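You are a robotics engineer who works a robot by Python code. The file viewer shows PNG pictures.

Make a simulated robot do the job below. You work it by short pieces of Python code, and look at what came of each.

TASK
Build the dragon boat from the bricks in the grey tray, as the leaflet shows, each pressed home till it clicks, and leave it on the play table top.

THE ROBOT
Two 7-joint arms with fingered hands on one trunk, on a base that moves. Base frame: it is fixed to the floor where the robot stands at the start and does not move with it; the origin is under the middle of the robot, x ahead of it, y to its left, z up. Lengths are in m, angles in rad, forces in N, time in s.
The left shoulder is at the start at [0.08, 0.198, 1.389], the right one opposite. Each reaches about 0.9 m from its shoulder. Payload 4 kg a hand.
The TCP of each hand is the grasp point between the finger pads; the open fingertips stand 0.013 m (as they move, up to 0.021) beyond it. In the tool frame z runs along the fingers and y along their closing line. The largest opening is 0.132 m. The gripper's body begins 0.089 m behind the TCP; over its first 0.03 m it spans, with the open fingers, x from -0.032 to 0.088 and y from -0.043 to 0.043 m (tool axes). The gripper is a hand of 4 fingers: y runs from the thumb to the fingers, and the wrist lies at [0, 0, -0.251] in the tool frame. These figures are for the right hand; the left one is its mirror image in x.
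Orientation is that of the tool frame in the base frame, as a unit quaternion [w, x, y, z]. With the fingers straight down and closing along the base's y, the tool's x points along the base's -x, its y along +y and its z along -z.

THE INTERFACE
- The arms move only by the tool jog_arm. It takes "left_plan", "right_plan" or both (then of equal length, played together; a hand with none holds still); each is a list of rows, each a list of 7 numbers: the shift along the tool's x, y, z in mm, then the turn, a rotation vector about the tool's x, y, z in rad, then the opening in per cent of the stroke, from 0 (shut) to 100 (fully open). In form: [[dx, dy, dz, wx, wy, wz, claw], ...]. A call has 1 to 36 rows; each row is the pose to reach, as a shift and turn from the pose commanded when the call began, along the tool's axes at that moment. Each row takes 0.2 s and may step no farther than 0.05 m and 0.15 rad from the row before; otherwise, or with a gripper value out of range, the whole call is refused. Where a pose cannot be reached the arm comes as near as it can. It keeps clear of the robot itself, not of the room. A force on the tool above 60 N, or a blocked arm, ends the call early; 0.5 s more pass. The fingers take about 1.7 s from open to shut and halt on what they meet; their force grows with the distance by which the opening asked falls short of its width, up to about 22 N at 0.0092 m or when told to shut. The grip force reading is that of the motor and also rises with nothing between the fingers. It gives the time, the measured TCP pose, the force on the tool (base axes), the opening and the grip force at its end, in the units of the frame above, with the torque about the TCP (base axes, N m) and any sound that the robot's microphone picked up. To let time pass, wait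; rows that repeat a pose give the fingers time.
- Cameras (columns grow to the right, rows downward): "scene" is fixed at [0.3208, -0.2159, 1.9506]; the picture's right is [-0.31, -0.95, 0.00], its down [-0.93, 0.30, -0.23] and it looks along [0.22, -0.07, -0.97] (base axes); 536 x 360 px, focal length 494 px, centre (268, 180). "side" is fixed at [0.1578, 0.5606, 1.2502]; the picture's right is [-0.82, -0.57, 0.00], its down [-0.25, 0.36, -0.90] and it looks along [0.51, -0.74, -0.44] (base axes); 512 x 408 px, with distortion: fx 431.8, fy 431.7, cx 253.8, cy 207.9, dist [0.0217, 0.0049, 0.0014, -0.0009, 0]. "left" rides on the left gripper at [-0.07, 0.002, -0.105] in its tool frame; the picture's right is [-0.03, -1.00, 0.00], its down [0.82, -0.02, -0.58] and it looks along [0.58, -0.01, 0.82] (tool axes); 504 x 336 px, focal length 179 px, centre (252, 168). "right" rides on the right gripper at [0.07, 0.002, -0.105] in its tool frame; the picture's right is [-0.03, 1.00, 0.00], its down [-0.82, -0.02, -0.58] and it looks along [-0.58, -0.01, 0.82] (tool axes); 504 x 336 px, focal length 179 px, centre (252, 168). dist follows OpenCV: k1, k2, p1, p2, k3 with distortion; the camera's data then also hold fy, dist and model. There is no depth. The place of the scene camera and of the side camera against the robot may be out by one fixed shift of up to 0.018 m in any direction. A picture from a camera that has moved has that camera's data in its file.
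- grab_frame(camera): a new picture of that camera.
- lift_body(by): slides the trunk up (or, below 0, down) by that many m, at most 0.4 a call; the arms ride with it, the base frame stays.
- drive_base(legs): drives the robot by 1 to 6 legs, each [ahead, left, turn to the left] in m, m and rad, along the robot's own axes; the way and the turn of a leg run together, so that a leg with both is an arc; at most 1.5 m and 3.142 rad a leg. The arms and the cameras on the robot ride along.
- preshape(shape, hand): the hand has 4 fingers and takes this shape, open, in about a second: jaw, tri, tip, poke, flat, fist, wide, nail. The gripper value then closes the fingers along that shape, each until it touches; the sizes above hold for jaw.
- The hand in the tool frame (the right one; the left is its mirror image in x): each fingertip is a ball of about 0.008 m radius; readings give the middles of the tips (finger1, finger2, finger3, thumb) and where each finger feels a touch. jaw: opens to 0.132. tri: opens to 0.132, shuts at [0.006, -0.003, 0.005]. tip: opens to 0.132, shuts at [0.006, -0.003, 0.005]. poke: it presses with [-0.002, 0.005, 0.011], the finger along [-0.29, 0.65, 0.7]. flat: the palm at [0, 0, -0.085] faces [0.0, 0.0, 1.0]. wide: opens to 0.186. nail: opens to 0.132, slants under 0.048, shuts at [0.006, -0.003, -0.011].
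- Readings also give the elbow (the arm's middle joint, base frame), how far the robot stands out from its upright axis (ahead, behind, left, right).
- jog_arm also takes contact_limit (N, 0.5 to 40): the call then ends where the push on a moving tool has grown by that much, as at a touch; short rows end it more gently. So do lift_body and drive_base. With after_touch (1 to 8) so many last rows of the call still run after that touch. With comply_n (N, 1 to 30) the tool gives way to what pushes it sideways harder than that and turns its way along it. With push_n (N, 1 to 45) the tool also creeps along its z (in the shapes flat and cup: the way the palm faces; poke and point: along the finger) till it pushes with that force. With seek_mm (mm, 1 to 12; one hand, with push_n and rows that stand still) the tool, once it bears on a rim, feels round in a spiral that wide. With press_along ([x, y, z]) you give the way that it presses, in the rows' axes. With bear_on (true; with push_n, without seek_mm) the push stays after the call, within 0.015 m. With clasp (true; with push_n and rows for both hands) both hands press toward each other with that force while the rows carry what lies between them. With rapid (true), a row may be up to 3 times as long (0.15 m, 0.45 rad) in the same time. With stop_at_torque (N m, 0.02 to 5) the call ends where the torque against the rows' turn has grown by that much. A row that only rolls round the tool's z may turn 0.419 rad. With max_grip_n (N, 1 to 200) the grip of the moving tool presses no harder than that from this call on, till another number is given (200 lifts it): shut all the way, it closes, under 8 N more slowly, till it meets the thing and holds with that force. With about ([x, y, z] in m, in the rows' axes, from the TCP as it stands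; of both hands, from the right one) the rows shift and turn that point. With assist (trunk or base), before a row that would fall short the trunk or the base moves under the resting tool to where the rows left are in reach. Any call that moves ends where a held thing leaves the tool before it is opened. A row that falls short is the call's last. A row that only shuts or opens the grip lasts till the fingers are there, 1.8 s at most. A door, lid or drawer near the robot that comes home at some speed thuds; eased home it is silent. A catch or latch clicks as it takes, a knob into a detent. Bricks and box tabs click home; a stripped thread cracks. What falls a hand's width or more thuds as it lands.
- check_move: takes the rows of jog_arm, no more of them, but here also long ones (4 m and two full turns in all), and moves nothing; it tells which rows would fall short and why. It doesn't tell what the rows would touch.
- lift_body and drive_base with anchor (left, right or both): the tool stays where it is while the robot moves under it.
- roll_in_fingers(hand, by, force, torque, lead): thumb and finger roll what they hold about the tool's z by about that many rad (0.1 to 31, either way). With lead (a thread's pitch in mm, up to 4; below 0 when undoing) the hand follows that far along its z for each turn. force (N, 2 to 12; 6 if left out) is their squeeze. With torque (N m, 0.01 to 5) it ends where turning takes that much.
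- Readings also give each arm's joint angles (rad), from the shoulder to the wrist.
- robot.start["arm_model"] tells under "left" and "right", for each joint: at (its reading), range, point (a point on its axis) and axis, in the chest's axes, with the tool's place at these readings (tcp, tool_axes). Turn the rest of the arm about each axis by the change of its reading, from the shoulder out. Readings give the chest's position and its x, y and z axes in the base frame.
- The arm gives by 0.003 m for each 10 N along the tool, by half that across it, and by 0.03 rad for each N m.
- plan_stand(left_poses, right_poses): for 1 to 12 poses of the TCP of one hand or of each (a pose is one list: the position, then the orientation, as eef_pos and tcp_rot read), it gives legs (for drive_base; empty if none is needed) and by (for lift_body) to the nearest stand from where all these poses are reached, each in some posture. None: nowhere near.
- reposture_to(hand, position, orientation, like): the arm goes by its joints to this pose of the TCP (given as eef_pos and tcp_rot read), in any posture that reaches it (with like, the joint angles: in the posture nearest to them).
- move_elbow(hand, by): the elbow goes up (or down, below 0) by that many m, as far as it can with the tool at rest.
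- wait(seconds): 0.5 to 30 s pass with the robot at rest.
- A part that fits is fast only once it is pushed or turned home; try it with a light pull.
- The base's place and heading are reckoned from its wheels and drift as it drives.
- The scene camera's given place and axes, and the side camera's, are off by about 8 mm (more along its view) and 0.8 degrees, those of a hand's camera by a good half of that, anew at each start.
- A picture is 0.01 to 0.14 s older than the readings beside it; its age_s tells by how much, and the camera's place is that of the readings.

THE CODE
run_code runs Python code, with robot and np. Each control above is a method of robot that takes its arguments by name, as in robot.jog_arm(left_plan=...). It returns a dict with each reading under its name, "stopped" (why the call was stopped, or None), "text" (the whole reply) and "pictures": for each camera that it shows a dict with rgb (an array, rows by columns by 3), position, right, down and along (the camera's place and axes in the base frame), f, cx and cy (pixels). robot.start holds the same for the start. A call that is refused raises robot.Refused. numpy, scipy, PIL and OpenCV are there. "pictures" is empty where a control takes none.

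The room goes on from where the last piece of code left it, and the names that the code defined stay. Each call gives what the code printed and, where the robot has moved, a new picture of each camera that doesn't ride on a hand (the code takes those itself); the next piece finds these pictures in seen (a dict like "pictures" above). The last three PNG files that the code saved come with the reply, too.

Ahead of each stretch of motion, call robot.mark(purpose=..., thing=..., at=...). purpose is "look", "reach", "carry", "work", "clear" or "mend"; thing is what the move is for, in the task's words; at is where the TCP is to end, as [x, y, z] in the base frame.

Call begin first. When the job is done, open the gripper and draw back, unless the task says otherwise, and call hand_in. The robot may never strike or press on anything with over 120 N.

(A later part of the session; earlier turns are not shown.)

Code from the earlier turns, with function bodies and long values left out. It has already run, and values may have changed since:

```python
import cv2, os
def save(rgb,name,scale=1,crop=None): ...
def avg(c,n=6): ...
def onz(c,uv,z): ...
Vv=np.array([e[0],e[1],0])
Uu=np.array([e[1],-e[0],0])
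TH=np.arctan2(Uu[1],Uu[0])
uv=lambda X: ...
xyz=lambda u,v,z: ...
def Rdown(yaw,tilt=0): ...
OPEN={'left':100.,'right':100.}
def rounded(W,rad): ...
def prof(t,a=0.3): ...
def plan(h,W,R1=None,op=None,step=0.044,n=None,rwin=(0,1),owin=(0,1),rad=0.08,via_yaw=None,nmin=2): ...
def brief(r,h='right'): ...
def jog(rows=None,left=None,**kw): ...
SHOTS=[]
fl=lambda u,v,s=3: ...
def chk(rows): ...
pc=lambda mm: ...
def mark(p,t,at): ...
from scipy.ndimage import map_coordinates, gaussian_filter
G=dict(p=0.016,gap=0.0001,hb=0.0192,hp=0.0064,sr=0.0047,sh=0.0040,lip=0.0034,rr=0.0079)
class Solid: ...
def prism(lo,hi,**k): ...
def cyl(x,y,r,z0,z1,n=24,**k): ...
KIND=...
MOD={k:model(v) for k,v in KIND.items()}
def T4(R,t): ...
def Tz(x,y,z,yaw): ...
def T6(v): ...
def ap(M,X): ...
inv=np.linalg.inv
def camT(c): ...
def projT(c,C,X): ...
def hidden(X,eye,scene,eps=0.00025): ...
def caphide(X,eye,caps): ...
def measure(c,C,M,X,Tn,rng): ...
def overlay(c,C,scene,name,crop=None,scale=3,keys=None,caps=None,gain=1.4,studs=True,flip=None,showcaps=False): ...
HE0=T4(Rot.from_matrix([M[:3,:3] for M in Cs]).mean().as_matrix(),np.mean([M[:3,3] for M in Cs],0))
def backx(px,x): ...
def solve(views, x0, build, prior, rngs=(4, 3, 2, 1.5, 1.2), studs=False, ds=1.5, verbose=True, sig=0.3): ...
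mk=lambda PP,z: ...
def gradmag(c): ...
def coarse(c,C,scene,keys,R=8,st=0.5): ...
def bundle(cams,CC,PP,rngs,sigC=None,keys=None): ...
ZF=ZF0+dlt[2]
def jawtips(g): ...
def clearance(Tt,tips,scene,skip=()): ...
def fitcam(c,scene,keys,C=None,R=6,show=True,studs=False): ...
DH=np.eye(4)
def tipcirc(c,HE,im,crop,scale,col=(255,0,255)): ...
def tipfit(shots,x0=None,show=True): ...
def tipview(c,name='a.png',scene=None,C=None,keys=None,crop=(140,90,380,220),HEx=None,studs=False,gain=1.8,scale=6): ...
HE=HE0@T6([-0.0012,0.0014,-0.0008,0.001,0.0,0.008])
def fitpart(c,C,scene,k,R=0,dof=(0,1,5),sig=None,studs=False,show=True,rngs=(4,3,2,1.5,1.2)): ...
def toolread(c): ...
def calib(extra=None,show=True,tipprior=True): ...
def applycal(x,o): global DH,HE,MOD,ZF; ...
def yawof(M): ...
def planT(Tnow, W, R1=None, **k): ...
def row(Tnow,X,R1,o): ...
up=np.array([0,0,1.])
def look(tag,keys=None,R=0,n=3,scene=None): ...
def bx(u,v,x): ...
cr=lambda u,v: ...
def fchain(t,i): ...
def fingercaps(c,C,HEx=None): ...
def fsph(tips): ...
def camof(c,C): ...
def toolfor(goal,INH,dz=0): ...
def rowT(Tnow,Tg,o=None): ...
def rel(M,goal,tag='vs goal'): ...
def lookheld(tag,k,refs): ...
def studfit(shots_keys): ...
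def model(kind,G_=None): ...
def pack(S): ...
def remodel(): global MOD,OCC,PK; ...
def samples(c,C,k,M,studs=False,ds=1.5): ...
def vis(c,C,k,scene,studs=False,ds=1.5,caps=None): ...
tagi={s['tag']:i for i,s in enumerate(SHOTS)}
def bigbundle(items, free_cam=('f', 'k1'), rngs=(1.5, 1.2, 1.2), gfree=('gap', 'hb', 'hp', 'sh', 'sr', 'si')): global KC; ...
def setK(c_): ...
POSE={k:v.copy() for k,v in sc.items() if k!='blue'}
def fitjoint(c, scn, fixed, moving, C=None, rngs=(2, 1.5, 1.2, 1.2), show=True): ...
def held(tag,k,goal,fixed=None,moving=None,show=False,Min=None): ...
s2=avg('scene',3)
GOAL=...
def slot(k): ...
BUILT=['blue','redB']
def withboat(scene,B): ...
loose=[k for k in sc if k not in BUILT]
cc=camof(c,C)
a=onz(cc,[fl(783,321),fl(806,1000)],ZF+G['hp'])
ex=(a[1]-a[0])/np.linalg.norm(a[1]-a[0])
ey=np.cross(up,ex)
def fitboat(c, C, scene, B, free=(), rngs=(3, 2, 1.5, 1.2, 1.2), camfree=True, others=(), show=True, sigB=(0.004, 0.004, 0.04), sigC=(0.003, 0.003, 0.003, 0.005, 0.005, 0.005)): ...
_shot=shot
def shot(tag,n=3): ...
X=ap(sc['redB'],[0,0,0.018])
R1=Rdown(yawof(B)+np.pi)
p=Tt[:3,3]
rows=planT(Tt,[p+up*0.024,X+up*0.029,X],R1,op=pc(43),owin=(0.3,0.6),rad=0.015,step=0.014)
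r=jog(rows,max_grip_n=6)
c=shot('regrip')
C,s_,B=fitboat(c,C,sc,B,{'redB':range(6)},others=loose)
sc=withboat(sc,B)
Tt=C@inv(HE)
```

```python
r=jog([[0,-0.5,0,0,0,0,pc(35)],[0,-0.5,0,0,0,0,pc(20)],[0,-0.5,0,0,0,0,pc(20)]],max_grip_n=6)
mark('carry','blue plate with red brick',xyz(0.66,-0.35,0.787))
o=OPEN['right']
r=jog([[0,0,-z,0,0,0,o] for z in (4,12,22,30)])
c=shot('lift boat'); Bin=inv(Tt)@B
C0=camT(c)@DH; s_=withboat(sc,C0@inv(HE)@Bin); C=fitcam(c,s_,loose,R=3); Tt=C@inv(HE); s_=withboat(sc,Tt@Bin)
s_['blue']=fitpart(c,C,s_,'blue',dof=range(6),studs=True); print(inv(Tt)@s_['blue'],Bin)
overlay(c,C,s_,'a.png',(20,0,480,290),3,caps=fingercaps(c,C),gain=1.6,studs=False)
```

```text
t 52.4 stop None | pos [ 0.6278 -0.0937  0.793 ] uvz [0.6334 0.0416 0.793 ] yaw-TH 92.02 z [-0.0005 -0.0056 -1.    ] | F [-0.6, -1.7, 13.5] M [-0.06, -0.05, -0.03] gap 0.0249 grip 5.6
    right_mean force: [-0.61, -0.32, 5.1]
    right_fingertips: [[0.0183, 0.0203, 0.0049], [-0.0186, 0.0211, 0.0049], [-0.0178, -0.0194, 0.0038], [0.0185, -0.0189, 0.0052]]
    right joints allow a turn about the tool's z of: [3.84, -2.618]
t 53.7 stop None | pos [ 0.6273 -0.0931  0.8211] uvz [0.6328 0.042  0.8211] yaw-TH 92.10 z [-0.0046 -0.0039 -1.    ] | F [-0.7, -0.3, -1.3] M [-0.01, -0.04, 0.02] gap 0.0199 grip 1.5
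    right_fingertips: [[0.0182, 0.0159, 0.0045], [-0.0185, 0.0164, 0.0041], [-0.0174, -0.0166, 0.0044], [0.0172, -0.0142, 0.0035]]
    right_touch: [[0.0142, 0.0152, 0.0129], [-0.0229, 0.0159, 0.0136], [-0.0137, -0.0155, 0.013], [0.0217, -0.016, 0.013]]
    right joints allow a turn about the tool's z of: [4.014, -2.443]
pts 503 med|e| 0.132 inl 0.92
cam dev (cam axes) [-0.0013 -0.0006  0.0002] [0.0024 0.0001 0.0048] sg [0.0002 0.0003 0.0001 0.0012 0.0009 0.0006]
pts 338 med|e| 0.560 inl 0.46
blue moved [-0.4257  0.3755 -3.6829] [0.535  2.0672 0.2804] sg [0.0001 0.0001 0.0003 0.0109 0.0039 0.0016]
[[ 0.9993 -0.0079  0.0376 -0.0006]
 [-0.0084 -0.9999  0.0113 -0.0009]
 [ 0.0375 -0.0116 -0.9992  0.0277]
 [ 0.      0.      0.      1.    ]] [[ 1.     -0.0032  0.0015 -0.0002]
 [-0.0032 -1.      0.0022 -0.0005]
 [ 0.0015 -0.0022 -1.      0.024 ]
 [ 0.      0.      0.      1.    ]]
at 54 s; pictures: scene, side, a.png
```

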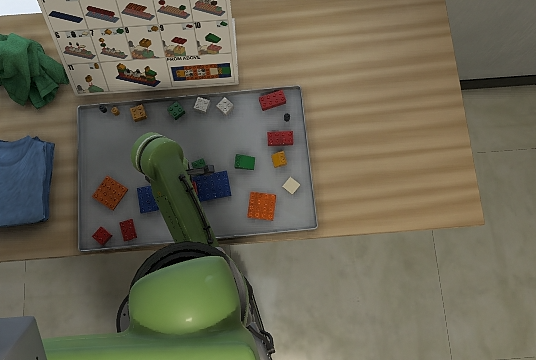

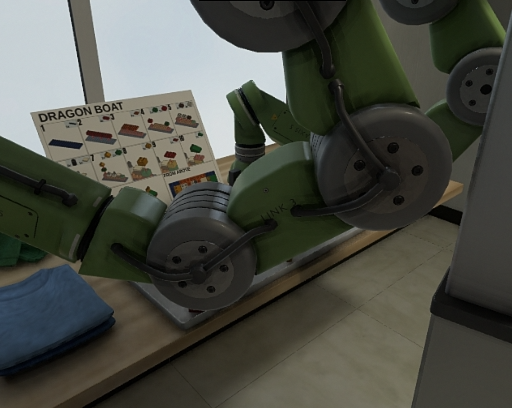

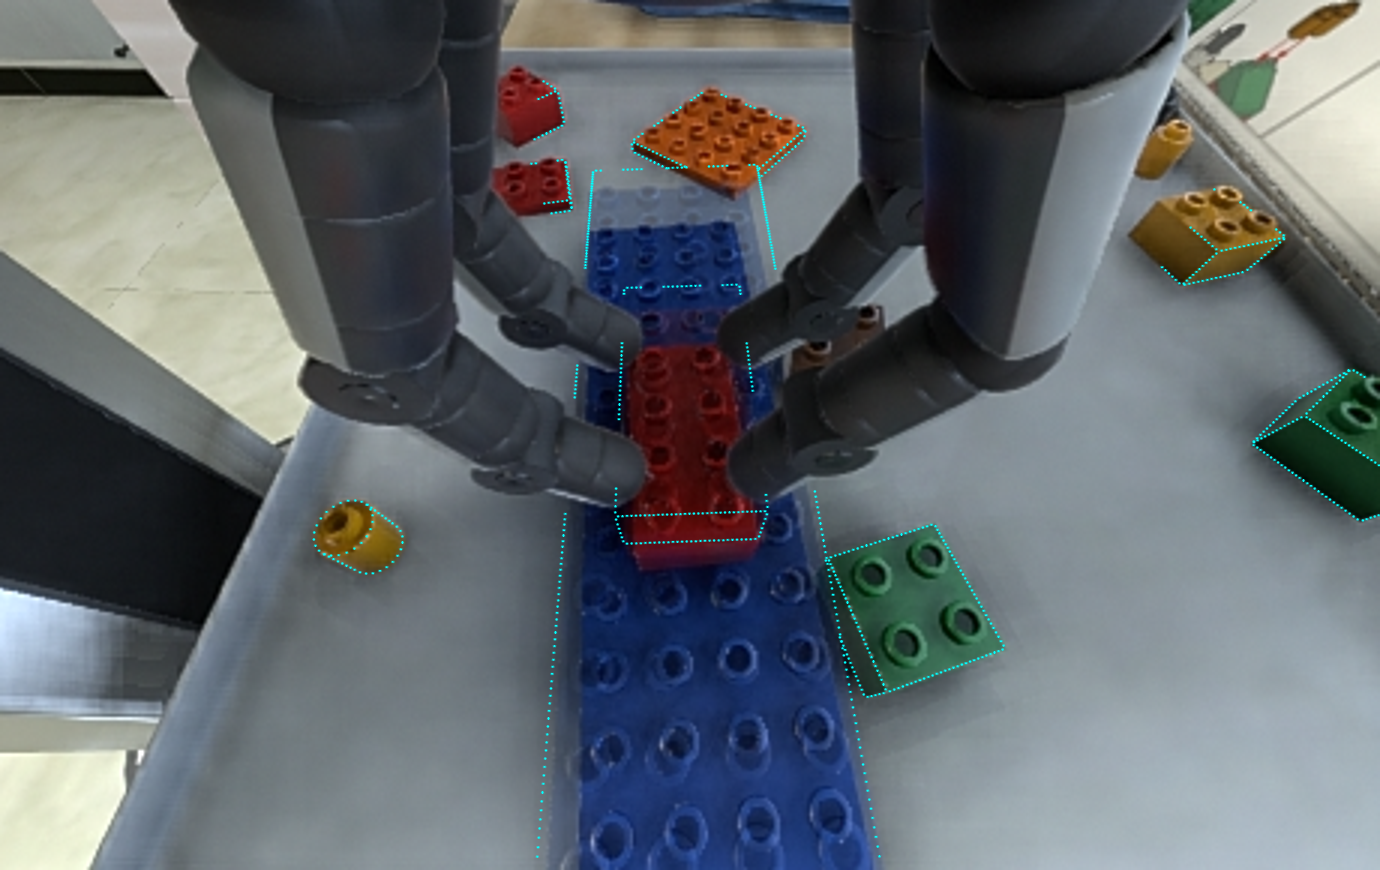

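```python
cg=SHOTS[-1]; cg.pop('C',None)
c=shot('after drop'); C=fitcam(c,sc,loose,R=3)
Mb=fitpart(c,C,sc,'blue',R=6); C,s_,B2=fitboat(c,C,sc,Mb,{'green2':(0,1,5),'redB':range(6)},others=[k for k in loose if k!='brown'])
rel(B2,B,'boat moved'); rel(s_['green2'],sc['green2'],'green2 moved'); rel(s_['redB'],B2@slot('redB'),'seated brick'); B=B2; sc=withboat({**sc,'green2':s_['green2']},B); Tt=C@inv(HE)
overlay(c,C,sc,'a.png',(20,0,480,290),3,caps=fingercaps(c,C),gain=1.6,studs=False)
g=np.clip(cg['rgb']*3-2*c['rgb'],0,255); cg2=dict(c,rgb=g); cg2.pop('sm',None); cg2.pop('gm',None)
best=None
s2=withboat(sc,Tz(0,0,0.021,0)@B)
s2['blue']=fitpart(cg2,C,s2,'blue',dof=range(6),R=5,sig=[.005,.005,.006,.05,.05,.05]); s2['redB']=s2['blue']@slot('redB'); print(inv(Tt)@s2['redB'])
overlay(cg2,C,s2,'b.png',(150,40,350,240),5,caps=fingercaps(c,C),gain=1.6,studs=False,keys=['blue','redB'])
```

```text
pts 566 med|e| 0.133 inl 0.93
cam dev (cam axes) [-0.0013 -0.0005  0.0001] [0.0026 0.0001 0.0046] sg [0.0002 0.0003 0.0001 0.0011 0.0008 0.0006]
pts 122 med|e| 0.257 inl 0.77
blue moved [-2.7935 -2.0628  0.    ] [0.     0.     1.7147] sg [0.0005 0.0001 0.0018]
pts 1319 med|e| 0.187 inl 0.84
boat moved [-2.86 -1.8   0.  ] [0.  0.  1.9]
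green2 moved [-0.01 -0.04  0.  ] [ 0.    0.   -0.05]
seated brick [0.46 2.09 0.88] [-0.48 -0.01  1.48]
pts 194 med|e| 0.141 inl 0.96
blue moved [ 1.3276  2.1624 -1.047 ] [ 0.1752  0.291  -0.3294] sg [0.0009 0.0001 0.0003 0.0203 0.0041 0.001 ]
[[ 0.9995 -0.03    0.0059 -0.0011]
 [-0.0301 -0.9995  0.0051 -0.0002]
 [ 0.0058 -0.0053 -1.      0.0273]
 [ 0.      0.      0.      1.    ]]
at 54 s; pictures: a.png, b.png
```

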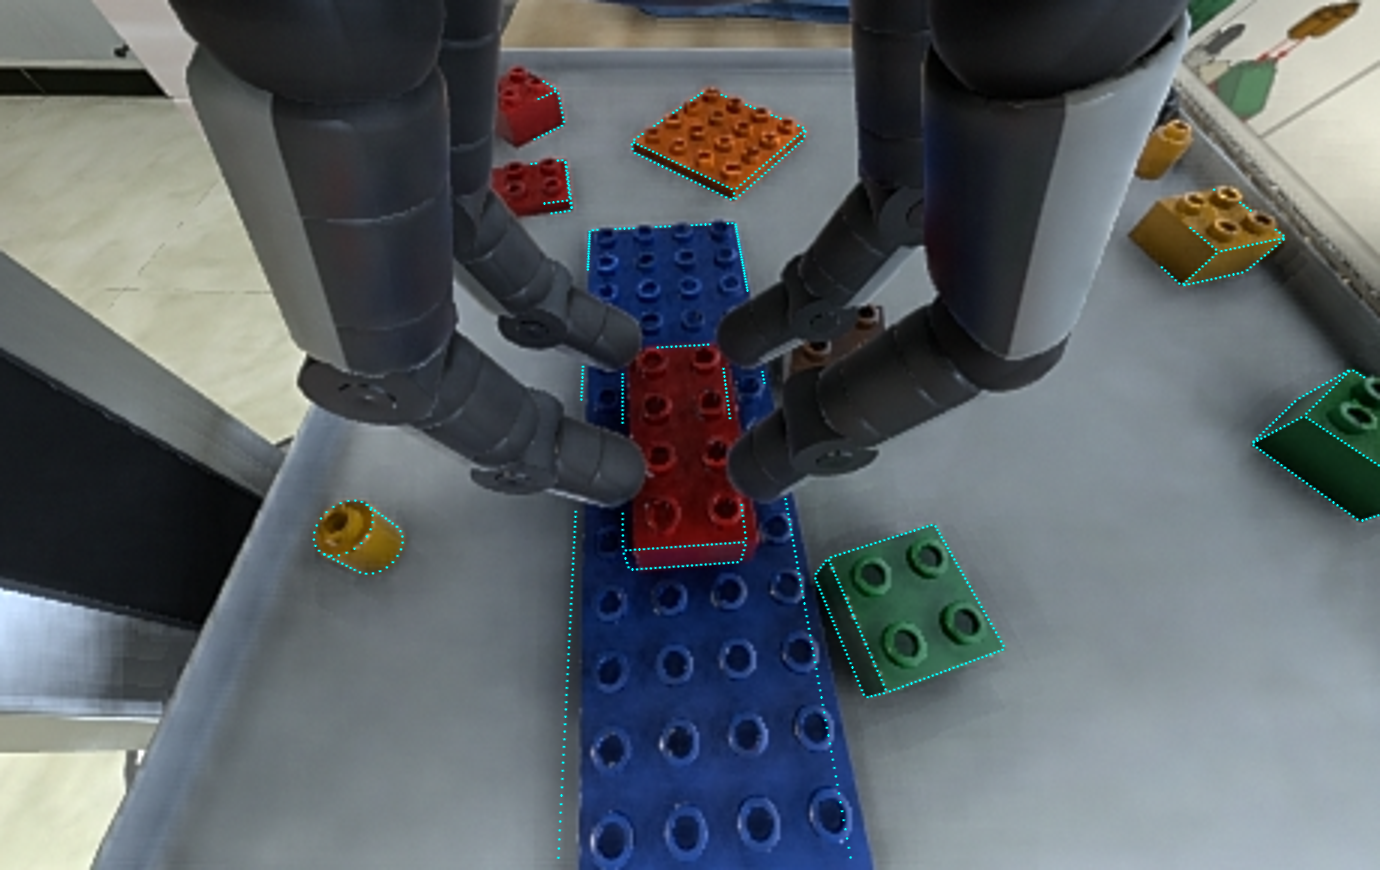

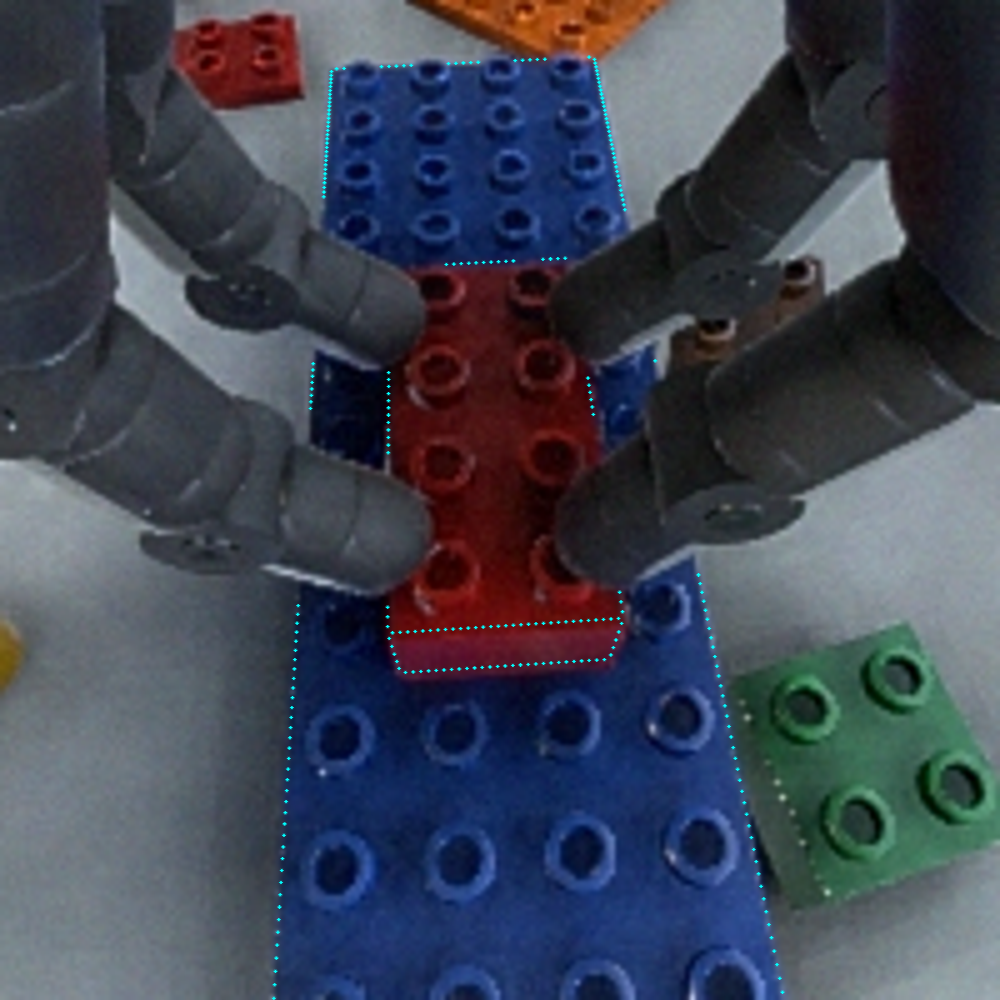

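```python
def edgescore(c,C,scene,keys,studs=True):
    gx,gy=gradmag(c); caps=fingercaps(c,C) if 'tips' in c else None; out=[]
    for k in keys:
        X,Tn,W=vis(c,C,k,scene,studs,2.0,caps)
        if len(X): out.append((k,X,Tn))
    def score(scn):
        tot=0;n=0
        for k,X,Tn in out:
            q=projT(c,C,ap(scn[k],X)); t=projT(c,C,ap(scn[k],X+Tn*1e-4))-q; t/=np.linalg.norm(t,axis=1,keepdims=True); g=[q[:,1]-.5,q[:,0]-.5]
            d=np.stack([-map_coordinates(gx[...,j],g,order=1)*t[:,1]+map_coordinates(gy[...,j],g,order=1)*t[:,0] for j in range(3)],1)
            lum=d.mean(1); tot+=np.sqrt(np.sqrt(lum**2+1.5*((d-lum[:,None])**2).sum(1))).sum(); n+=len(X)
        return tot/n
    return score
def searchboat(c,C,scene,B,R=0.006,A_=0.06):
    f=edgescore(c,C,withboat(scene,B),BUILT,studs=False); best=(-1,None)
    for a in np.arange(-A_,A_+1e-9,0.015):
        for dy in np.arange(-R,R+1e-9,0.001):
            for dx in np.arange(-R,R+1e-9,0.0015):
                Bx=B@Tz(dx,dy,0,a); s=f({k:Bx@slot(k) for k in BUILT})
                if s>best[0]: best=(s,Bx)
    return best[1]
Bs=searchboat(c,C,sc,B); C,s_,B=fitboat(c,C,sc,Bs,{'redB':range(6)},others=[k for k in loose if k!='brown'])
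rel(s_['redB'],B@slot('redB'),'seated brick'); sc=withboat(sc,B); Tt=C@inv(HE); print(uv(B[:3,3]),np.degrees(yawof(B)-TH),c['info'][(0,'blue')])
X=xyz(0.765,-0.03,ZF+0.0175); p=Tt[:3,3]
rows=planT(Tt,[X*[1,1,0]+up*p[2],X+up*0.008],Rdown(TH+np.radians(88)),op=pc(25),rad=0.03,step=0.03)
R1=Rdown(TH+np.radians(88)); rows+=[row(Tt,X+up*z,R1,pc(25)) for z in (0.005,0.002,0,0,0)]
mark('look','reach of the fingertips, on the tray floor',X)
r=jog(rows)
c=shot('probe'); C=fitcam(c,sc,list(sc),R=3,studs=True); Tt=C@inv(HE); print('TCP over floor',(Tt[2,3]-ZF)*1000,Tt[:3,2])
save(np.clip(c['rgb']*1.5,0,255)[::-1,::-1],'a.png',6,(130,110,380,250))
```

```text
pts 1751 med|e| 0.169 inl 0.91
seated brick [ 0.39 -0.23  0.88] [-0.49  0.03  0.16]
[0.6341 0.0457 0.7651] -84.5182726453484 (704, np.float64(0.17702779503437743))
t 54.9 stop stopped in row 1 (right hand): the held thing left the tool; the commanded pose is now the measured one | pos [ 0.6273 -0.0931  0.8216] uvz [0.6328 0.042  0.8216] yaw-TH 92.10 z [-0.0046 -0.0039 -1.    ] | F [0.6, -0.5, -0.6] M [-0.03, -0.03, -0.02] gap 0.0186 grip 0.1
    right_fingertips: [[0.018, 0.018, 0.006], [-0.0176, 0.018, 0.005], [-0.0181, -0.0175, 0.004], [0.0177, -0.0177, 0.0053]]
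    right joints allow a turn about the tool's z of: [4.014, -2.443]
    stopped in row 1 (right hand): the held thing left the tool; the commanded pose is now the measured one
pts 1817 med|e| 0.173 inl 0.90
cam dev (cam axes) [-0.0005  0.0004 -0.0002] [ 0.0027 -0.0002  0.0046] sg [0.0001 0.0002 0.0001 0.0009 0.0006 0.0004]
TCP over floor 54.00584020643861 [-0.0025 -0.0008 -1.    ]
at 55 s; pictures: scene, side, a.png
```

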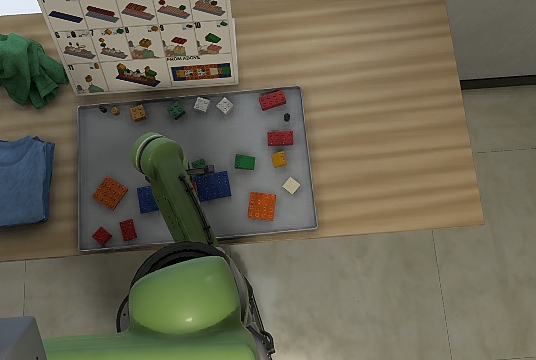

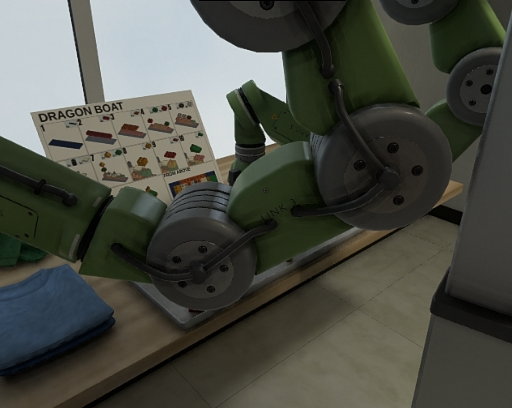

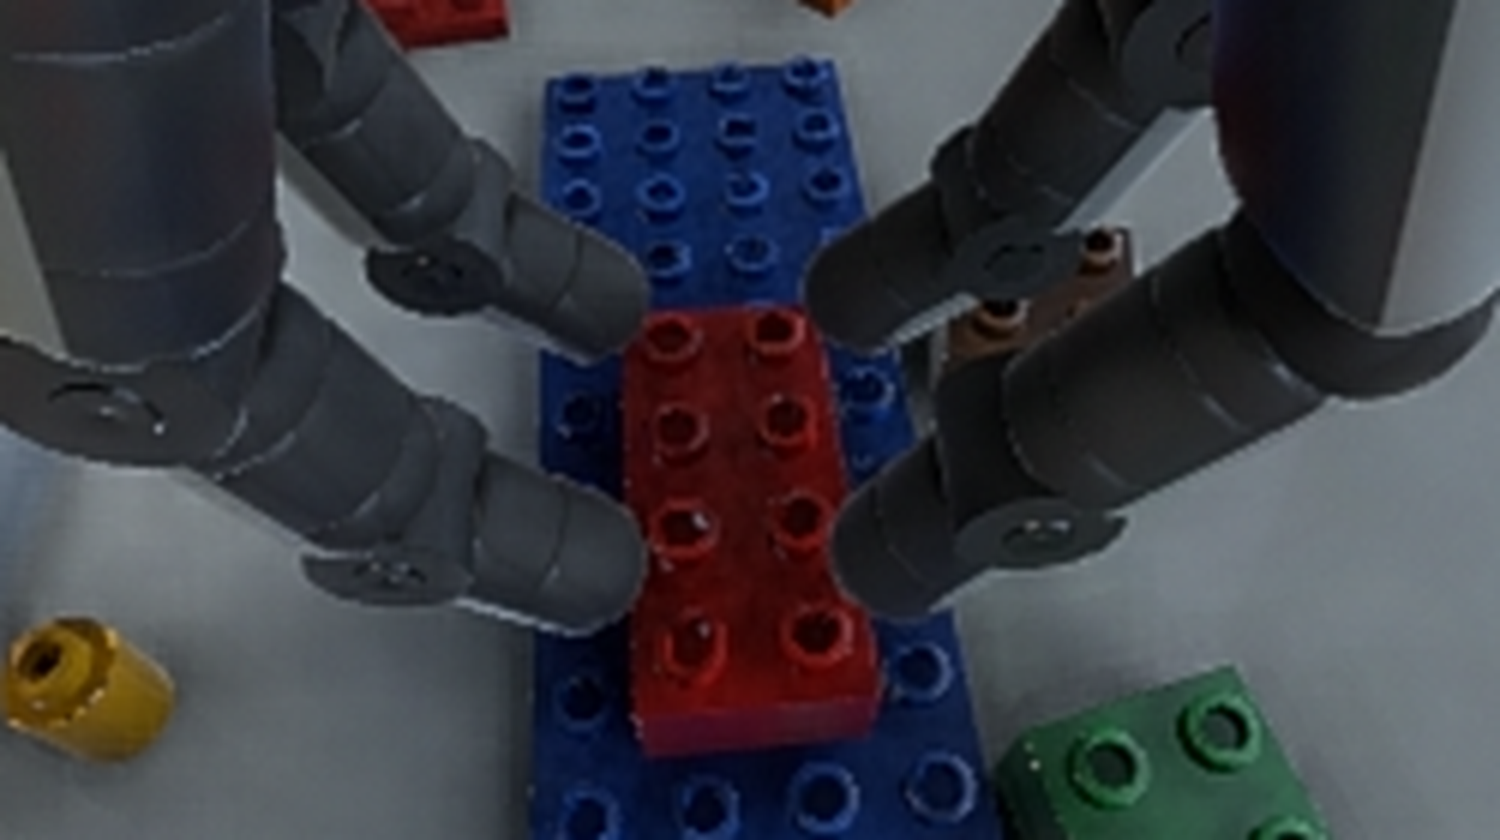

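```python
OPEN['right']=pc(20); p=Tt[:3,3]
rows=planT(Tt,[X*[1,1,0]+up*p[2],X+up*0.008],R1,op=pc(25),rad=0.03,step=0.03,owin=(0.3,0.31))
rows+=[row(Tt,X+up*z,R1,pc(25)) for z in (0.005,0.002,0,0,0)]
r=jog(rows)
c=shot('probe'); C=fitcam(c,sc,list(sc),R=3,studs=True); Tt=C@inv(HE); print('TCP over floor',(Tt[2,3]-ZF)*1000,Tt[:3,2])
save(np.clip(c['rgb']*1.5,0,255)[::-1,::-1],'a.png',6,(130,110,380,250))
```

```text
t 57.5 stop None | pos [ 0.7402 -0.1924  0.7837] uvz [ 0.7642 -0.0311  0.7837] yaw-TH 88.02 z [ 0.0021 -0.006  -1.    ] | F [0.9, 0.7, -0.8] M [-0.02, -0.01, 0.03] gap 0.0229 grip 0.0
    right_mean force: [0.07, 0.25, 0.19]
    right_fingertips: [[0.018, 0.0202, 0.0055], [-0.0177, 0.0199, 0.0043], [-0.0184, -0.0216, 0.0048], [0.0184, -0.0205, 0.0059]]
    right joints allow a turn about the tool's z of: [3.84, -2.443]
pts 1322 med|e| 0.194 inl 0.86
cam dev (cam axes) [0.0009 0.0016 0.0009] [0.0012 0.0014 0.0057] sg [0.0001 0.0001 0.0001 0.0012 0.0006 0.0004]
TCP over floor 17.406377834605525 [ 0.0036 -0.0005 -1.    ]
at 58 s; pictures: scene, side, a.png
```

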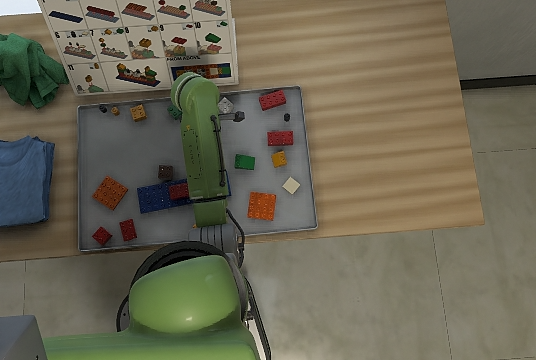

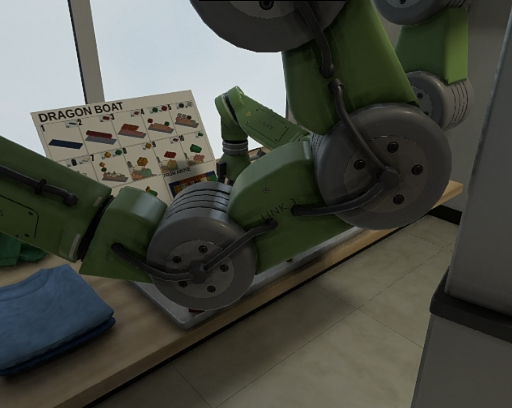

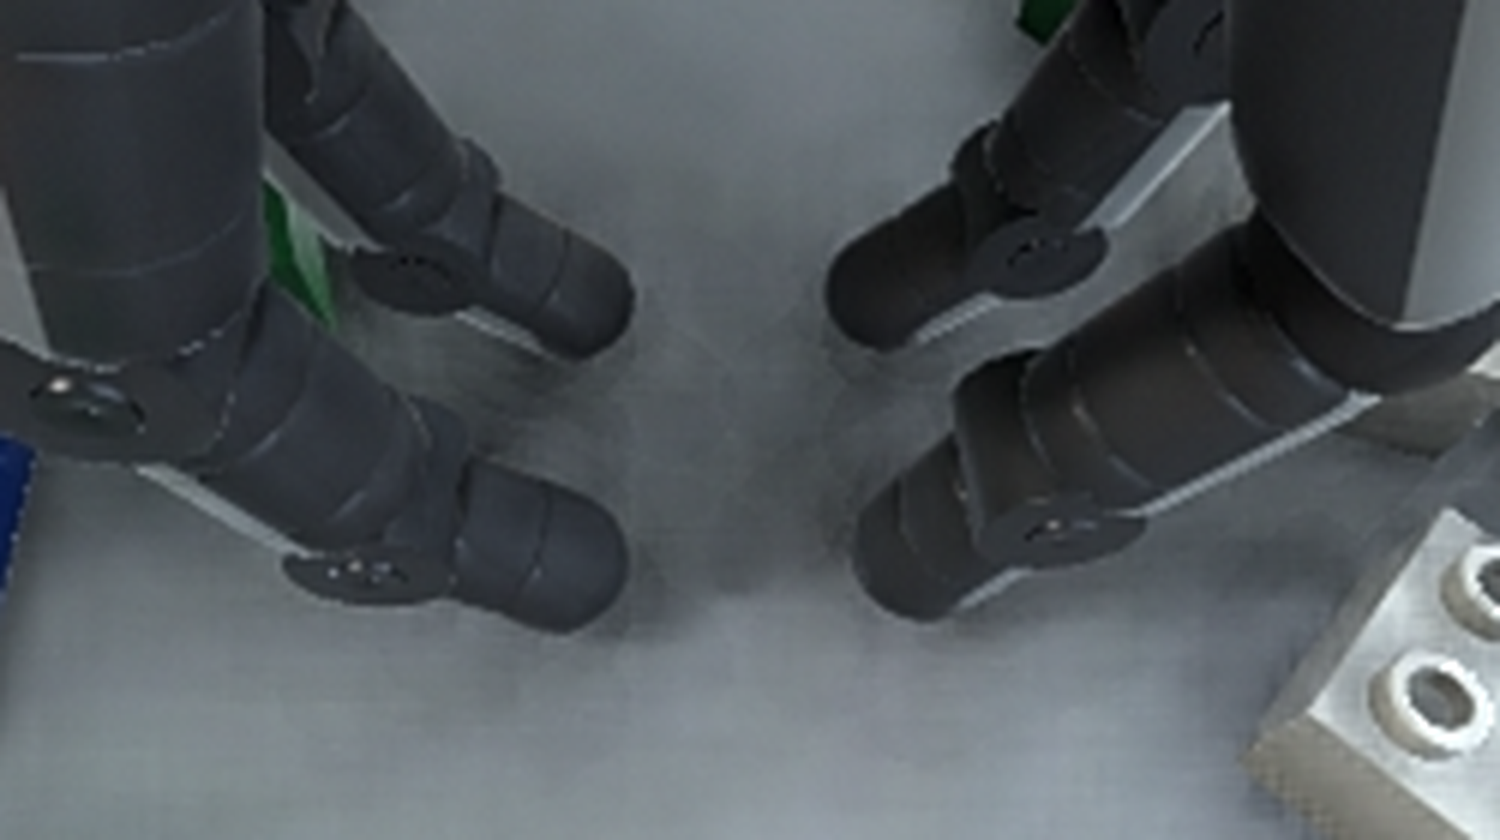

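```python
from scipy.spatial import cKDTree
def surf(S,h=0.001):
    P_=[]
    for s in S:
        for f in s.F:
            v=s.V[f]
            for i in range(1,len(f)-1):
                a,b,c_=v[0],v[i],v[i+1]; n=int(max(np.linalg.norm(b-a),np.linalg.norm(c_-a),np.linalg.norm(c_-b))/h)+1
                u_,w_=np.meshgrid(np.arange(n+1)/n,np.arange(n+1)/n); m=u_+w_<=1.0001; P_.append(a+np.outer(u_[m],b-a)+np.outer(w_[m],c_-a))
    P_=np.vstack(P_); return np.unique(np.round(P_/0.0004).astype(int),axis=0)*0.0004
_tr={v:cKDTree(surf(MOD[[k for k in KIND if KIND[k]==v][0]])) for v in set(KIND.values())}
def rimdist(X):
    u,v,z=X@Uu,X@Vv,X[:,2]-ZF; best=np.full(len(X),9.)
    for s in (u-(0.8715+0.012*v),(0.5125+0.018*v)-u,v-0.294,-0.260-v):
        best=np.minimum(best,np.hypot(np.maximum(np.maximum(-s,s-0.004),0),np.maximum(z-0.0135,0)))
    return best
def clearance(Tt,tips,scene,skip=(),n=3):
    X,r=fsph(tips); X=ap(Tt,X); res={'rim':(rimdist(X)-r).min()}
    for k,M in scene.items():
        if k in skip or np.linalg.norm(M[:2,3]-Tt[:2,3])>0.22: continue
        res[k]=(_tr[KIND[k]].query(ap(inv(M),X))[0]-r).min()
    return [(k,round(float(res[k])*1000,1)) for k in sorted(res,key=res.get)[:n]]
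for k,dxs in (('redC',(-0.008,-0.004,0,0.004,0.008)),('redA',(-0.04,-0.036,-0.01,0))):
    for dx in dxs:
      for fl_ in (0,np.pi):
        X=ap(sc[k],[dx,0,0.0205]); print(k,dx,round(np.degrees(yawof(sc[k])+fl_-TH)),clearance(T4(Rdown(yawof(sc[k])+fl_),X),jawtips(0.037),sc,[k,'redC']))
```

```text
redC -0.008 -94 [('yslope', -3.4), ('black2', 4.5), ('redA', 30.7)]
redC -0.008 86 [('yslope', -3.4), ('black2', 9.2), ('redA', 30.7)]
redC -0.004 -94 [('yslope', -0.3), ('black2', 3.1), ('redA', 31.7)]
redC -0.004 86 [('yslope', -0.3), ('black2', 8.1), ('redA', 31.7)]
redC 0 -94 [('black2', 2.4), ('yslope', 3.4), ('redA', 32.8)]
redC 0 86 [('yslope', 1.5), ('black2', 7.7), ('redA', 32.8)]
redC 0.004 -94 [('yslope', 1.4), ('black2', 2.5), ('rim', 29.8)]
redC 0.004 86 [('yslope', -1.0), ('black2', 7.8), ('rim', 29.9)]
redC 0.008 -94 [('yslope', 0.1), ('black2', 3.5), ('rim', 25.9)]
redC 0.008 86 [('yslope', -2.6), ('black2', 8.5), ('rim', 26.0)]
redA -0.04 -77 [('rim', -2.6), ('black2', 27.7), ('white2', 30.5)]
redA -0.04 103 [('rim', -2.0), ('black2', 27.7), ('white2', 30.5)]
redA -0.036 -77 [('rim', -3.1), ('black2', 24.2), ('white2', 34.4)]
redA -0.036 103 [('rim', -2.9), ('black2', 24.2), ('white2', 34.4)]
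redA -0.01 -77 [('rim', -6.6), ('black2', 5.4), ('white2', 59.9)]
redA -0.01 103 [('rim', -6.6), ('black2', 5.4), ('white2', 59.9)]
redA 0 -77 [('rim', -6.6), ('black2', 2.5), ('white2', 69.8)]
redA 0 103 [('rim', -6.6), ('black2', 2.5), ('white2', 69.8)]
at 58 s; pictures: none, as the robot has not moved
```

```python
X=ap(sc['redC'],[0,0,0.0205]); R1=Rdown(yawof(sc['redC'])+np.pi); p=Tt[:3,3]
rows=planT(Tt,[p+up*0.035,X+up*0.032,X+up*0.018],R1,op=pc(37.5),rad=0.03,step=0.035,owin=(0.3,0.31))
mark('reach','red 2x4 brick',X)
r=jog(rows)
def see(tag,part=None,dof=(0,1,5),R=4,skip=()):
    c=shot(tag); keys=[k for k in sc if k not in skip]
    C=fitcam(c,sc,keys,R=R,show=False)
    if part: C,s_=fitjoint(c,sc,[k for k in keys if k!=part],{part:dof}); rel(s_[part],sc[part],part+' moved'); sc[part]=s_[part]
    else: C,s_=fitjoint(c,sc,keys,{})
    Tt=C@inv(HE); dv=inv(toolread(c))@Tt; print('tool uv',uv(Tt[:3,3])[:2],'over floor %.1f'%((Tt[2,3]-ZF)*1000),'z',Tt[:3,2],'dev',np.round(dv[:3,3]*1000,1))
    if part: d=inv(Tt)@sc[part]; print('  in tool',np.round(d[:3,3]*1000,2),'yaw %.2f'%np.degrees(np.arctan2(d[1,0],d[0,0])))
    return c,C,Tt
c,C,Tt=see('over redC','redC')
overlay(c,C,sc,'a.png',(60,0,440,280),3.5,caps=fingercaps(c,C),gain=1.4)
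```

```text
t 59.7 stop None | pos [ 0.6821 -0.3549  0.8043] uvz [ 0.7418 -0.2022  0.8043] yaw-TH 86.14 z [-0.004  0.002 -1.   ] | F [-0.7, 1.0, -0.2] M [0.0, 0.01, -0.03] gap 0.0353 grip 0.1
    right_fingertips: [[0.0183, 0.0271, 0.0063], [-0.0174, 0.0259, 0.0052], [-0.0186, -0.0261, 0.0059], [0.0182, -0.0262, 0.0065]]
    right joints allow a turn about the tool's z of: [4.363, -1.92]
pts 1078 med|e| 0.347 inl 0.63
redC moved [ 2.54 -0.48  0.  ] [ 0.    0.   -0.22]
tool uv [ 0.7395 -0.1982] over floor 41.0 z [-0.0013  0.0002 -1.    ] dev [-3.   2.6 -0.4]
  in tool [ 2.01 -0.64 40.97] yaw -0.24
at 60 s; pictures: scene, side, a.png
```

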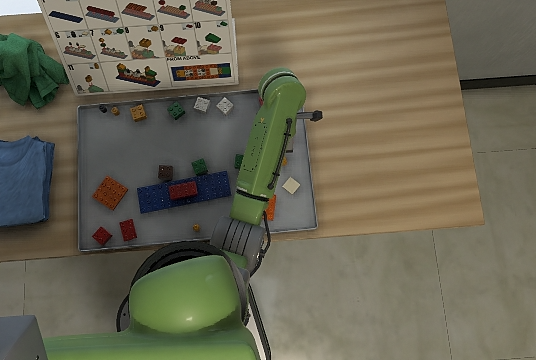

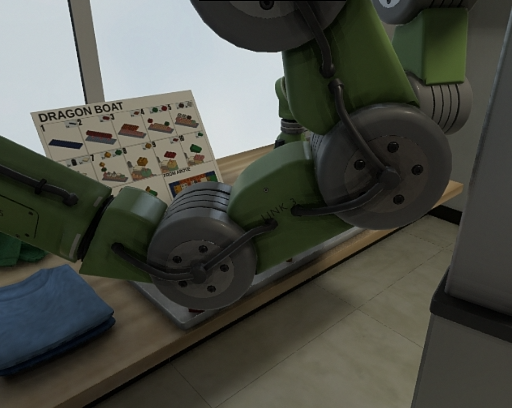

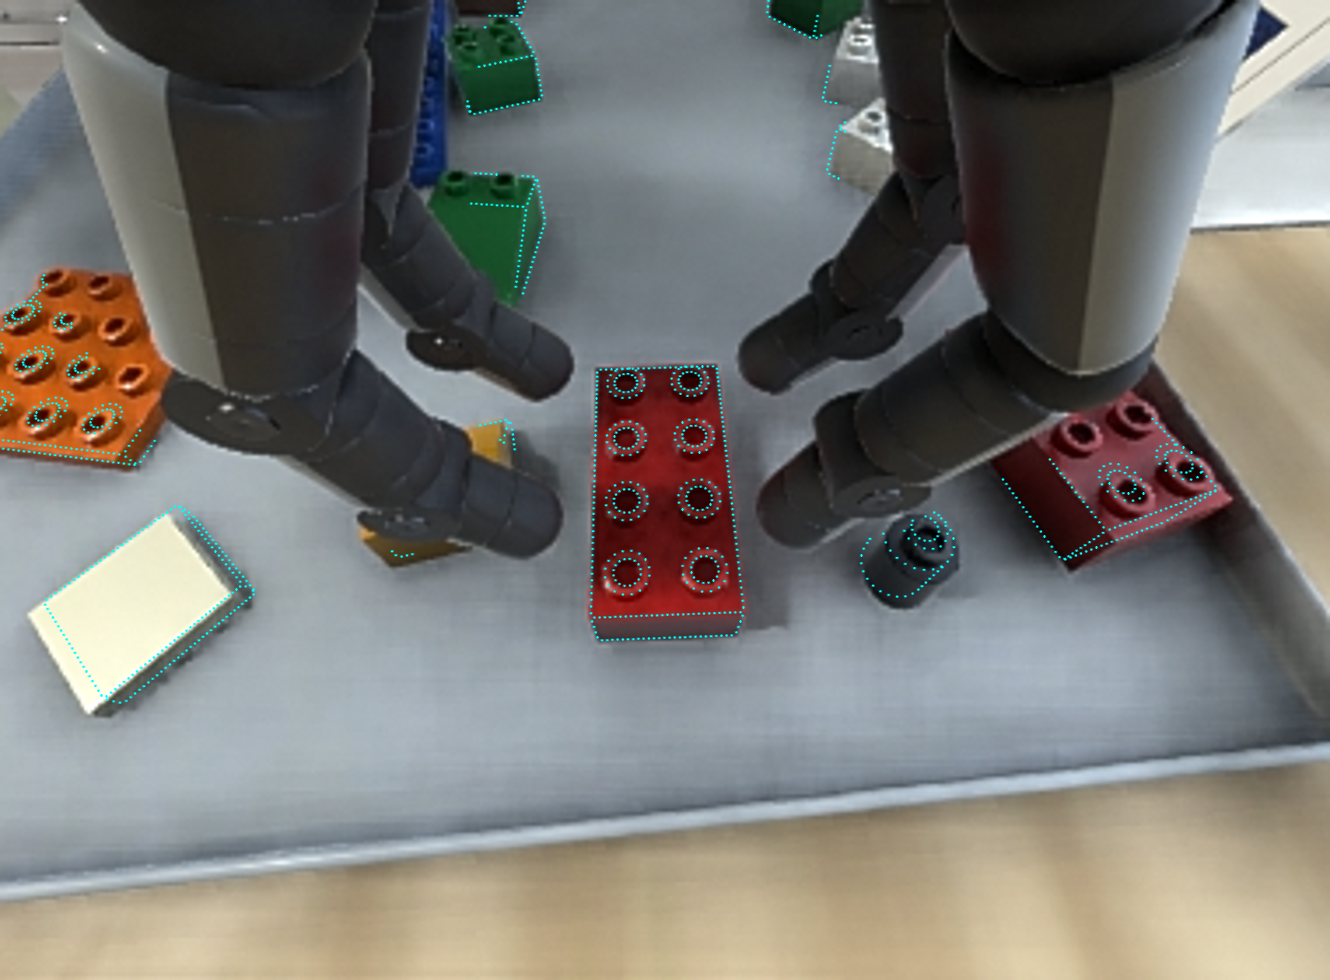

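```python
def scorer(c,C,scene,keys,studs=False):
    gx,gy=gradmag(c); caps=fingercaps(c,C) if 'tips' in c else None; XW=[];TW=[]
    for k in keys:
        X,Tn,W=vis(c,C,k,scene,studs,2.5,caps)
        if len(X): XW.append(ap(scene[k],X)); TW.append(Tn@scene[k][:3,:3].T)
    if not XW: return lambda C2:0
    XW=np.vstack(XW); TW=np.vstack(TW); q=projT(c,C,XW); t=projT(c,C,XW+TW*1e-4)-q; t/=np.linalg.norm(t,axis=1,keepdims=True)
    GG=np.concatenate([gx,gy],2).astype(np.float32); GA,GB=GG[...,:3].copy(),GG[...,3:].copy()
    def f(C2):
        x=ap(inv(C2),XW); u=(c['f']*x[:,0]/x[:,2]+c['cx']-.5).astype(np.float32)[None]; v=(c['f']*x[:,1]/x[:,2]+c['cy']-.5).astype(np.float32)[None]
        d=-cv2.remap(GA,u,v,cv2.INTER_LINEAR)[0]*t[:,1:]+cv2.remap(GB,u,v,cv2.INTER_LINEAR)[0]*t[:,:1]
        lum=d.mean(1); return np.sqrt(np.sqrt(lum**2+1.5*((d-lum[:,None])**2).sum(1))).mean()
    return f
OFF=np.zeros(3)
def fitcam(c,scene,keys,C=None,R=4,show=False,studs=True):
    C=Tz(*OFF,0)@toolread(c)@HE if C is None else C
    if R:
        f=scorer(c,C,scene,keys); best=(-1,C); g=np.arange(-R,R+.01,1)*1e-3
        for dx in g:
            for dy in g:
                for dz in (-.003,-.0015,0,.0015,.003):
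                    C2=Tz(dx,dy,dz,0)@C; s=f(C2)
                    if s>best[0]: best=(s,C2)
        C=best[1]
    x,sg,info=solve([(c,keys)],np.zeros(6),lambda x:([C@T6(x)],[scene]),lambda x:x/np.array([.002,.002,.002,.004,.004,.005]),rngs=(2.5,2,1.5,1.2),studs=studs,verbose=show)
    c['C']=C@T6(x); return c['C']
def searchpart(c,C,scene,k,R=0.004,A_=0.06,Z=(0,)):
    f=scorer(c,C,scene,[k]); M=scene[k]; best=(-1,M); g=np.arange(-R,R+1e-9,0.0008)
    for a in (np.arange(-A_,A_+1e-9,0.03) if KIND[k][0]!='round' else [0]):
        for dx in g:
            for dy in g:
                for dz in Z:
                    M2=M@Tz(dx,dy,dz,a); s=f(M@inv(M2)@C)
                    if s>best[0]: best=(s,M2)
    return best[1]
def searchboat(c,C,scene,B,R=0.004,A_=0.03):
    f=scorer(c,C,withboat(scene,B),BUILT,studs=True); best=(-1,B); g=np.arange(-R,R+1e-9,0.0008)
    for a in np.arange(-A_,A_+1e-9,0.01):
        for dx in g:
            for dy in g:
                B2=B@Tz(dx,dy,0,a); s=f(B@inv(B2)@C)
                if s>best[0]: best=(s,B2)
    return best[1]
sc['redC']=POSE['redC'].copy()
def see(tag,part=None,dof=(0,1,5),R=5,skip=(),c=None,refine=()):
    c=shot(tag) if c is None else c; keys=[k for k in sc if k not in skip]
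    C=fitcam(c,sc,keys,R=R); mv={k:(0,1,5) for k in refine}; s_=dict(sc)
    if part: s_[part]=searchpart(c,C,sc,part,0.0024,0.03); mv[part]=dof
    C,s_=fitjoint(c,s_,[k for k in keys if k not in mv],mv)
    for k in mv: rel(s_[k],sc[k],k+' moved'); sc[k]=s_[k]
    Tt=C@inv(HE); dv=Tt[:3,3]-toolread(c)[:3,3]; print('tool uv',uv(Tt[:3,3])[:2],'over floor %.1f'%((Tt[2,3]-ZF)*1000),'z',Tt[:3,2],'dev',np.round(dv*1000,1))
    if part: d=inv(Tt)@sc[part]; print('  in tool',np.round(d[:3,3]*1000,2),'yaw %.2f'%np.degrees(np.arctan2(d[1,0],d[0,0])))
    return c,C,Tt
c,C,Tt=see('over redC','redC',c=c)
overlay(c,C,sc,'a.png',(60,0,440,280),3.5,caps=fingercaps(c,C),gain=1.4)
x,o=calib()
```

```text
pts 1392 med|e| 0.207 inl 0.85
redC moved [0.08 0.1  0.  ] [ 0.  0. -0.]
tool uv [ 0.7404 -0.195 ] over floor 39.2 z [-0.0044  0.0032 -1.    ] dev [-0.1  6.6 -1.3]
  in tool [ 2.87 -0.66 39.21] yaw -0.23
HE [-0.0008  0.0016 -0.0012  0.0028 -0.0016  0.0085] 
  sg [0.0003 0.0003 0.0008 0.0005 0.001  0.0013] 
scale 0.01874200022485366 0.002290574988530011 map [-0.0001  0.0008 -0.0022 -0.0033] [0.0003 0.0005 0.0009 0.0016] rms 0.6297151236858799
tcp shift [-0.0002 -0.001  -0.0017]
at 60 s; pictures: a.png
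```

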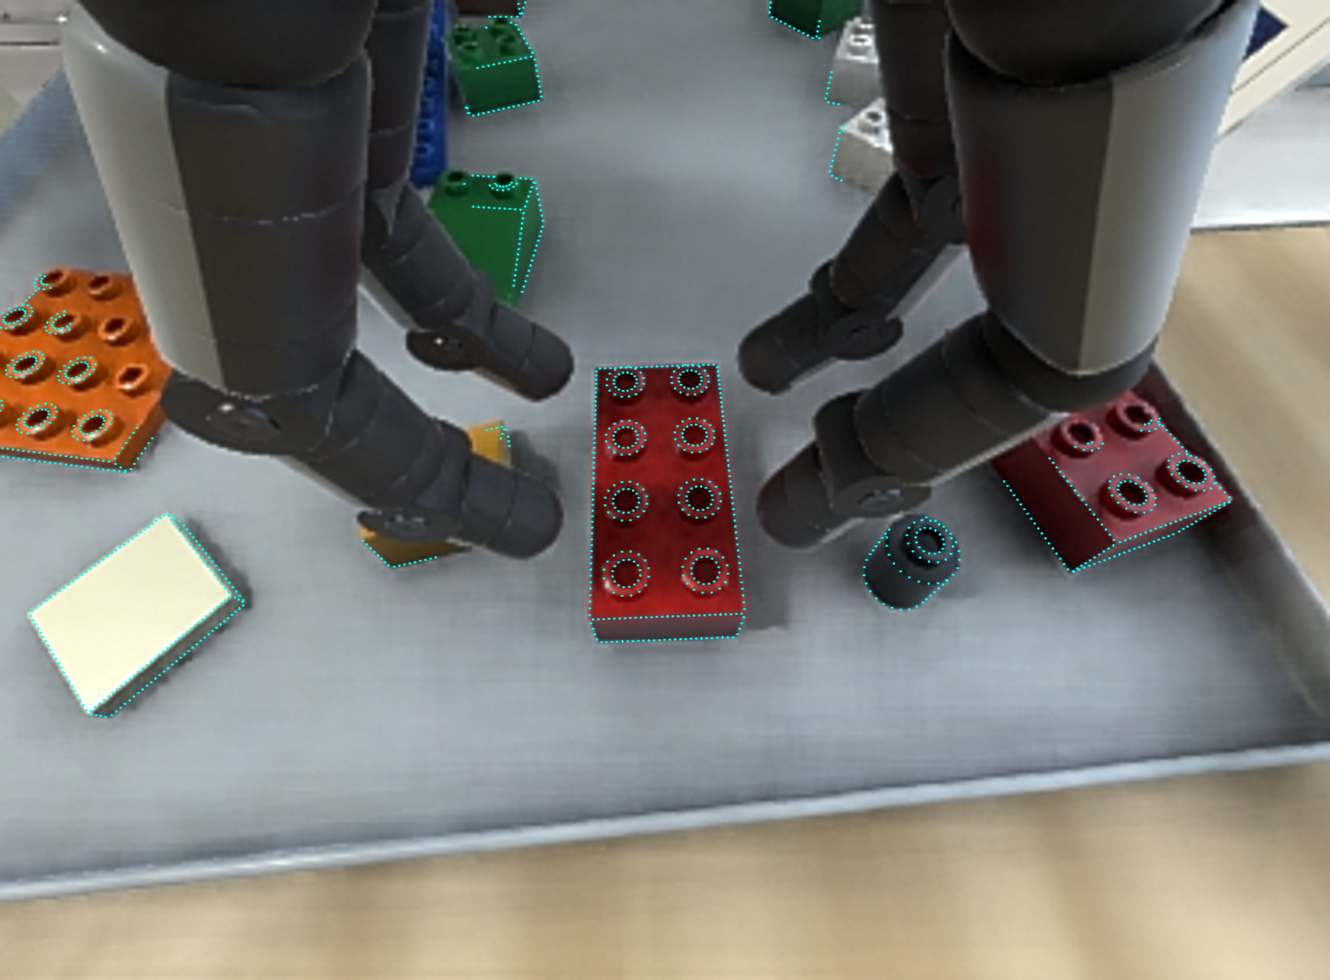

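```python
static=[k for k in KIND if k not in('blue','redB')]
for i,c_ in enumerate(SHOTS):
    if 'C' not in c_ or i in (0,1): continue
    scn_={k:sc[k] for k in static}
    extra={}
    if i<=7: extra={'blue':POSE['blue0']}
    elif 14<=i<=tagi['press redB']: extra={'blue':POSE['blue1']}
    elif c_['tag'] in('after drop','probe','over redC'): extra={k:sc[k] for k in BUILT}
    C_=fitcam(c_,{**scn_,**extra},static+list(extra),C=c_['C'],R=0)
x,o=calib()
s=1+x[6]; HEx=HE0@T6(x[:6])
for c_ in SHOTS:
    if 'C' in c_:
        Cm=c_['C'].copy(); Cm[:3,3]=(Cm[:3,3]-o)*s; Tm=Cm@inv(HEx); w=x[7:11]; Tw=Tz(*(o+w[:3]),w[3])@Tm
        print('%-14s TCP over floor %.1f'%(c_['tag'],Tm[2,3]*1000),'resid',np.round((Tw[:3,3]-toolread(c_)[:3,3])*1000,1))
print(G['p']*s)
```

```text
HE [-0.0007  0.0015 -0.0014  0.0022 -0.002   0.0079] 
  sg [0.0003 0.0003 0.0008 0.0005 0.001  0.0013] 
scale 0.018455650377093565 0.002289602307637963 map [-0.0004  0.0008 -0.0016 -0.0031] [0.0003 0.0005 0.0009 0.0016] rms 0.4651928756628037
tcp shift [-0.0001 -0.0009 -0.0018]
start          TCP over floor 218.4 resid [-1.8  0.3  1.3]
pre-drive      TCP over floor 252.9 resid [-0.9 -2.8 -0.5]
hover blue     TCP over floor 86.6 resid [ 0.3 -0.2  0.6]
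low blue       TCP over floor 21.8 resid [-0.9 -0.4  0.4]
touch blue     TCP over floor 15.3 resid [-0.4  0.3  0.1]
touch blue2    TCP over floor 15.3 resid [-0.1 -0.5 -1.1]
grip blue      TCP over floor 21.5 resid [0.2 0.2 0.6]
grip blue 2    TCP over floor 21.9 resid [0.2 0.1 0.3]
retry          TCP over floor 16.7 resid [-0.   0.3 -0.4]
retry down     TCP over floor 15.2 resid [-0.4  0.4  0.3]
retry shut     TCP over floor 18.6 resid [ 0.4 -0.5 -0.2]
retry lift     TCP over floor 22.5 resid [-0.9 -0.4  0.1]
try3           TCP over floor 17.1 resid [ 0.6 -0.6 -0.1]
try3 shut      TCP over floor 18.1 resid [-0.4  0.9  0.8]
at redB        TCP over floor 22.3 resid [0.3 0.6 0.7]
grip redB      TCP over floor 21.5 resid [0.9 0.1 0. ]
hover redB     TCP over floor 40.5 resid [-0.2 -0.6  0.5]
pre redB       TCP over floor 32.7 resid [ 0.7  0.  -0.6]
press redB     TCP over floor 29.0 resid [-0.1  0.1 -0.2]
shift redB     TCP over floor 32.1 resid [ 0.  -0.3 -0.4]
seek redB      TCP over floor 32.1 resid [-0.1  0.3 -0.1]
regrip         TCP over floor 26.6 resid [-0.  -0.3 -0.2]
after drop     TCP over floor 56.8 resid [ 0.3 -0.4 -0.9]
probe          TCP over floor 57.2 resid [-0.1 -0.1 -0.5]
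probe          TCP over floor 20.0 resid [ 0.2 -0.4 -0.6]
over redC      TCP over floor 42.2 resid [-0.5  1.1  0. ]
0.0159988006850873
at 60 s; pictures: none, as the robot has not moved
```

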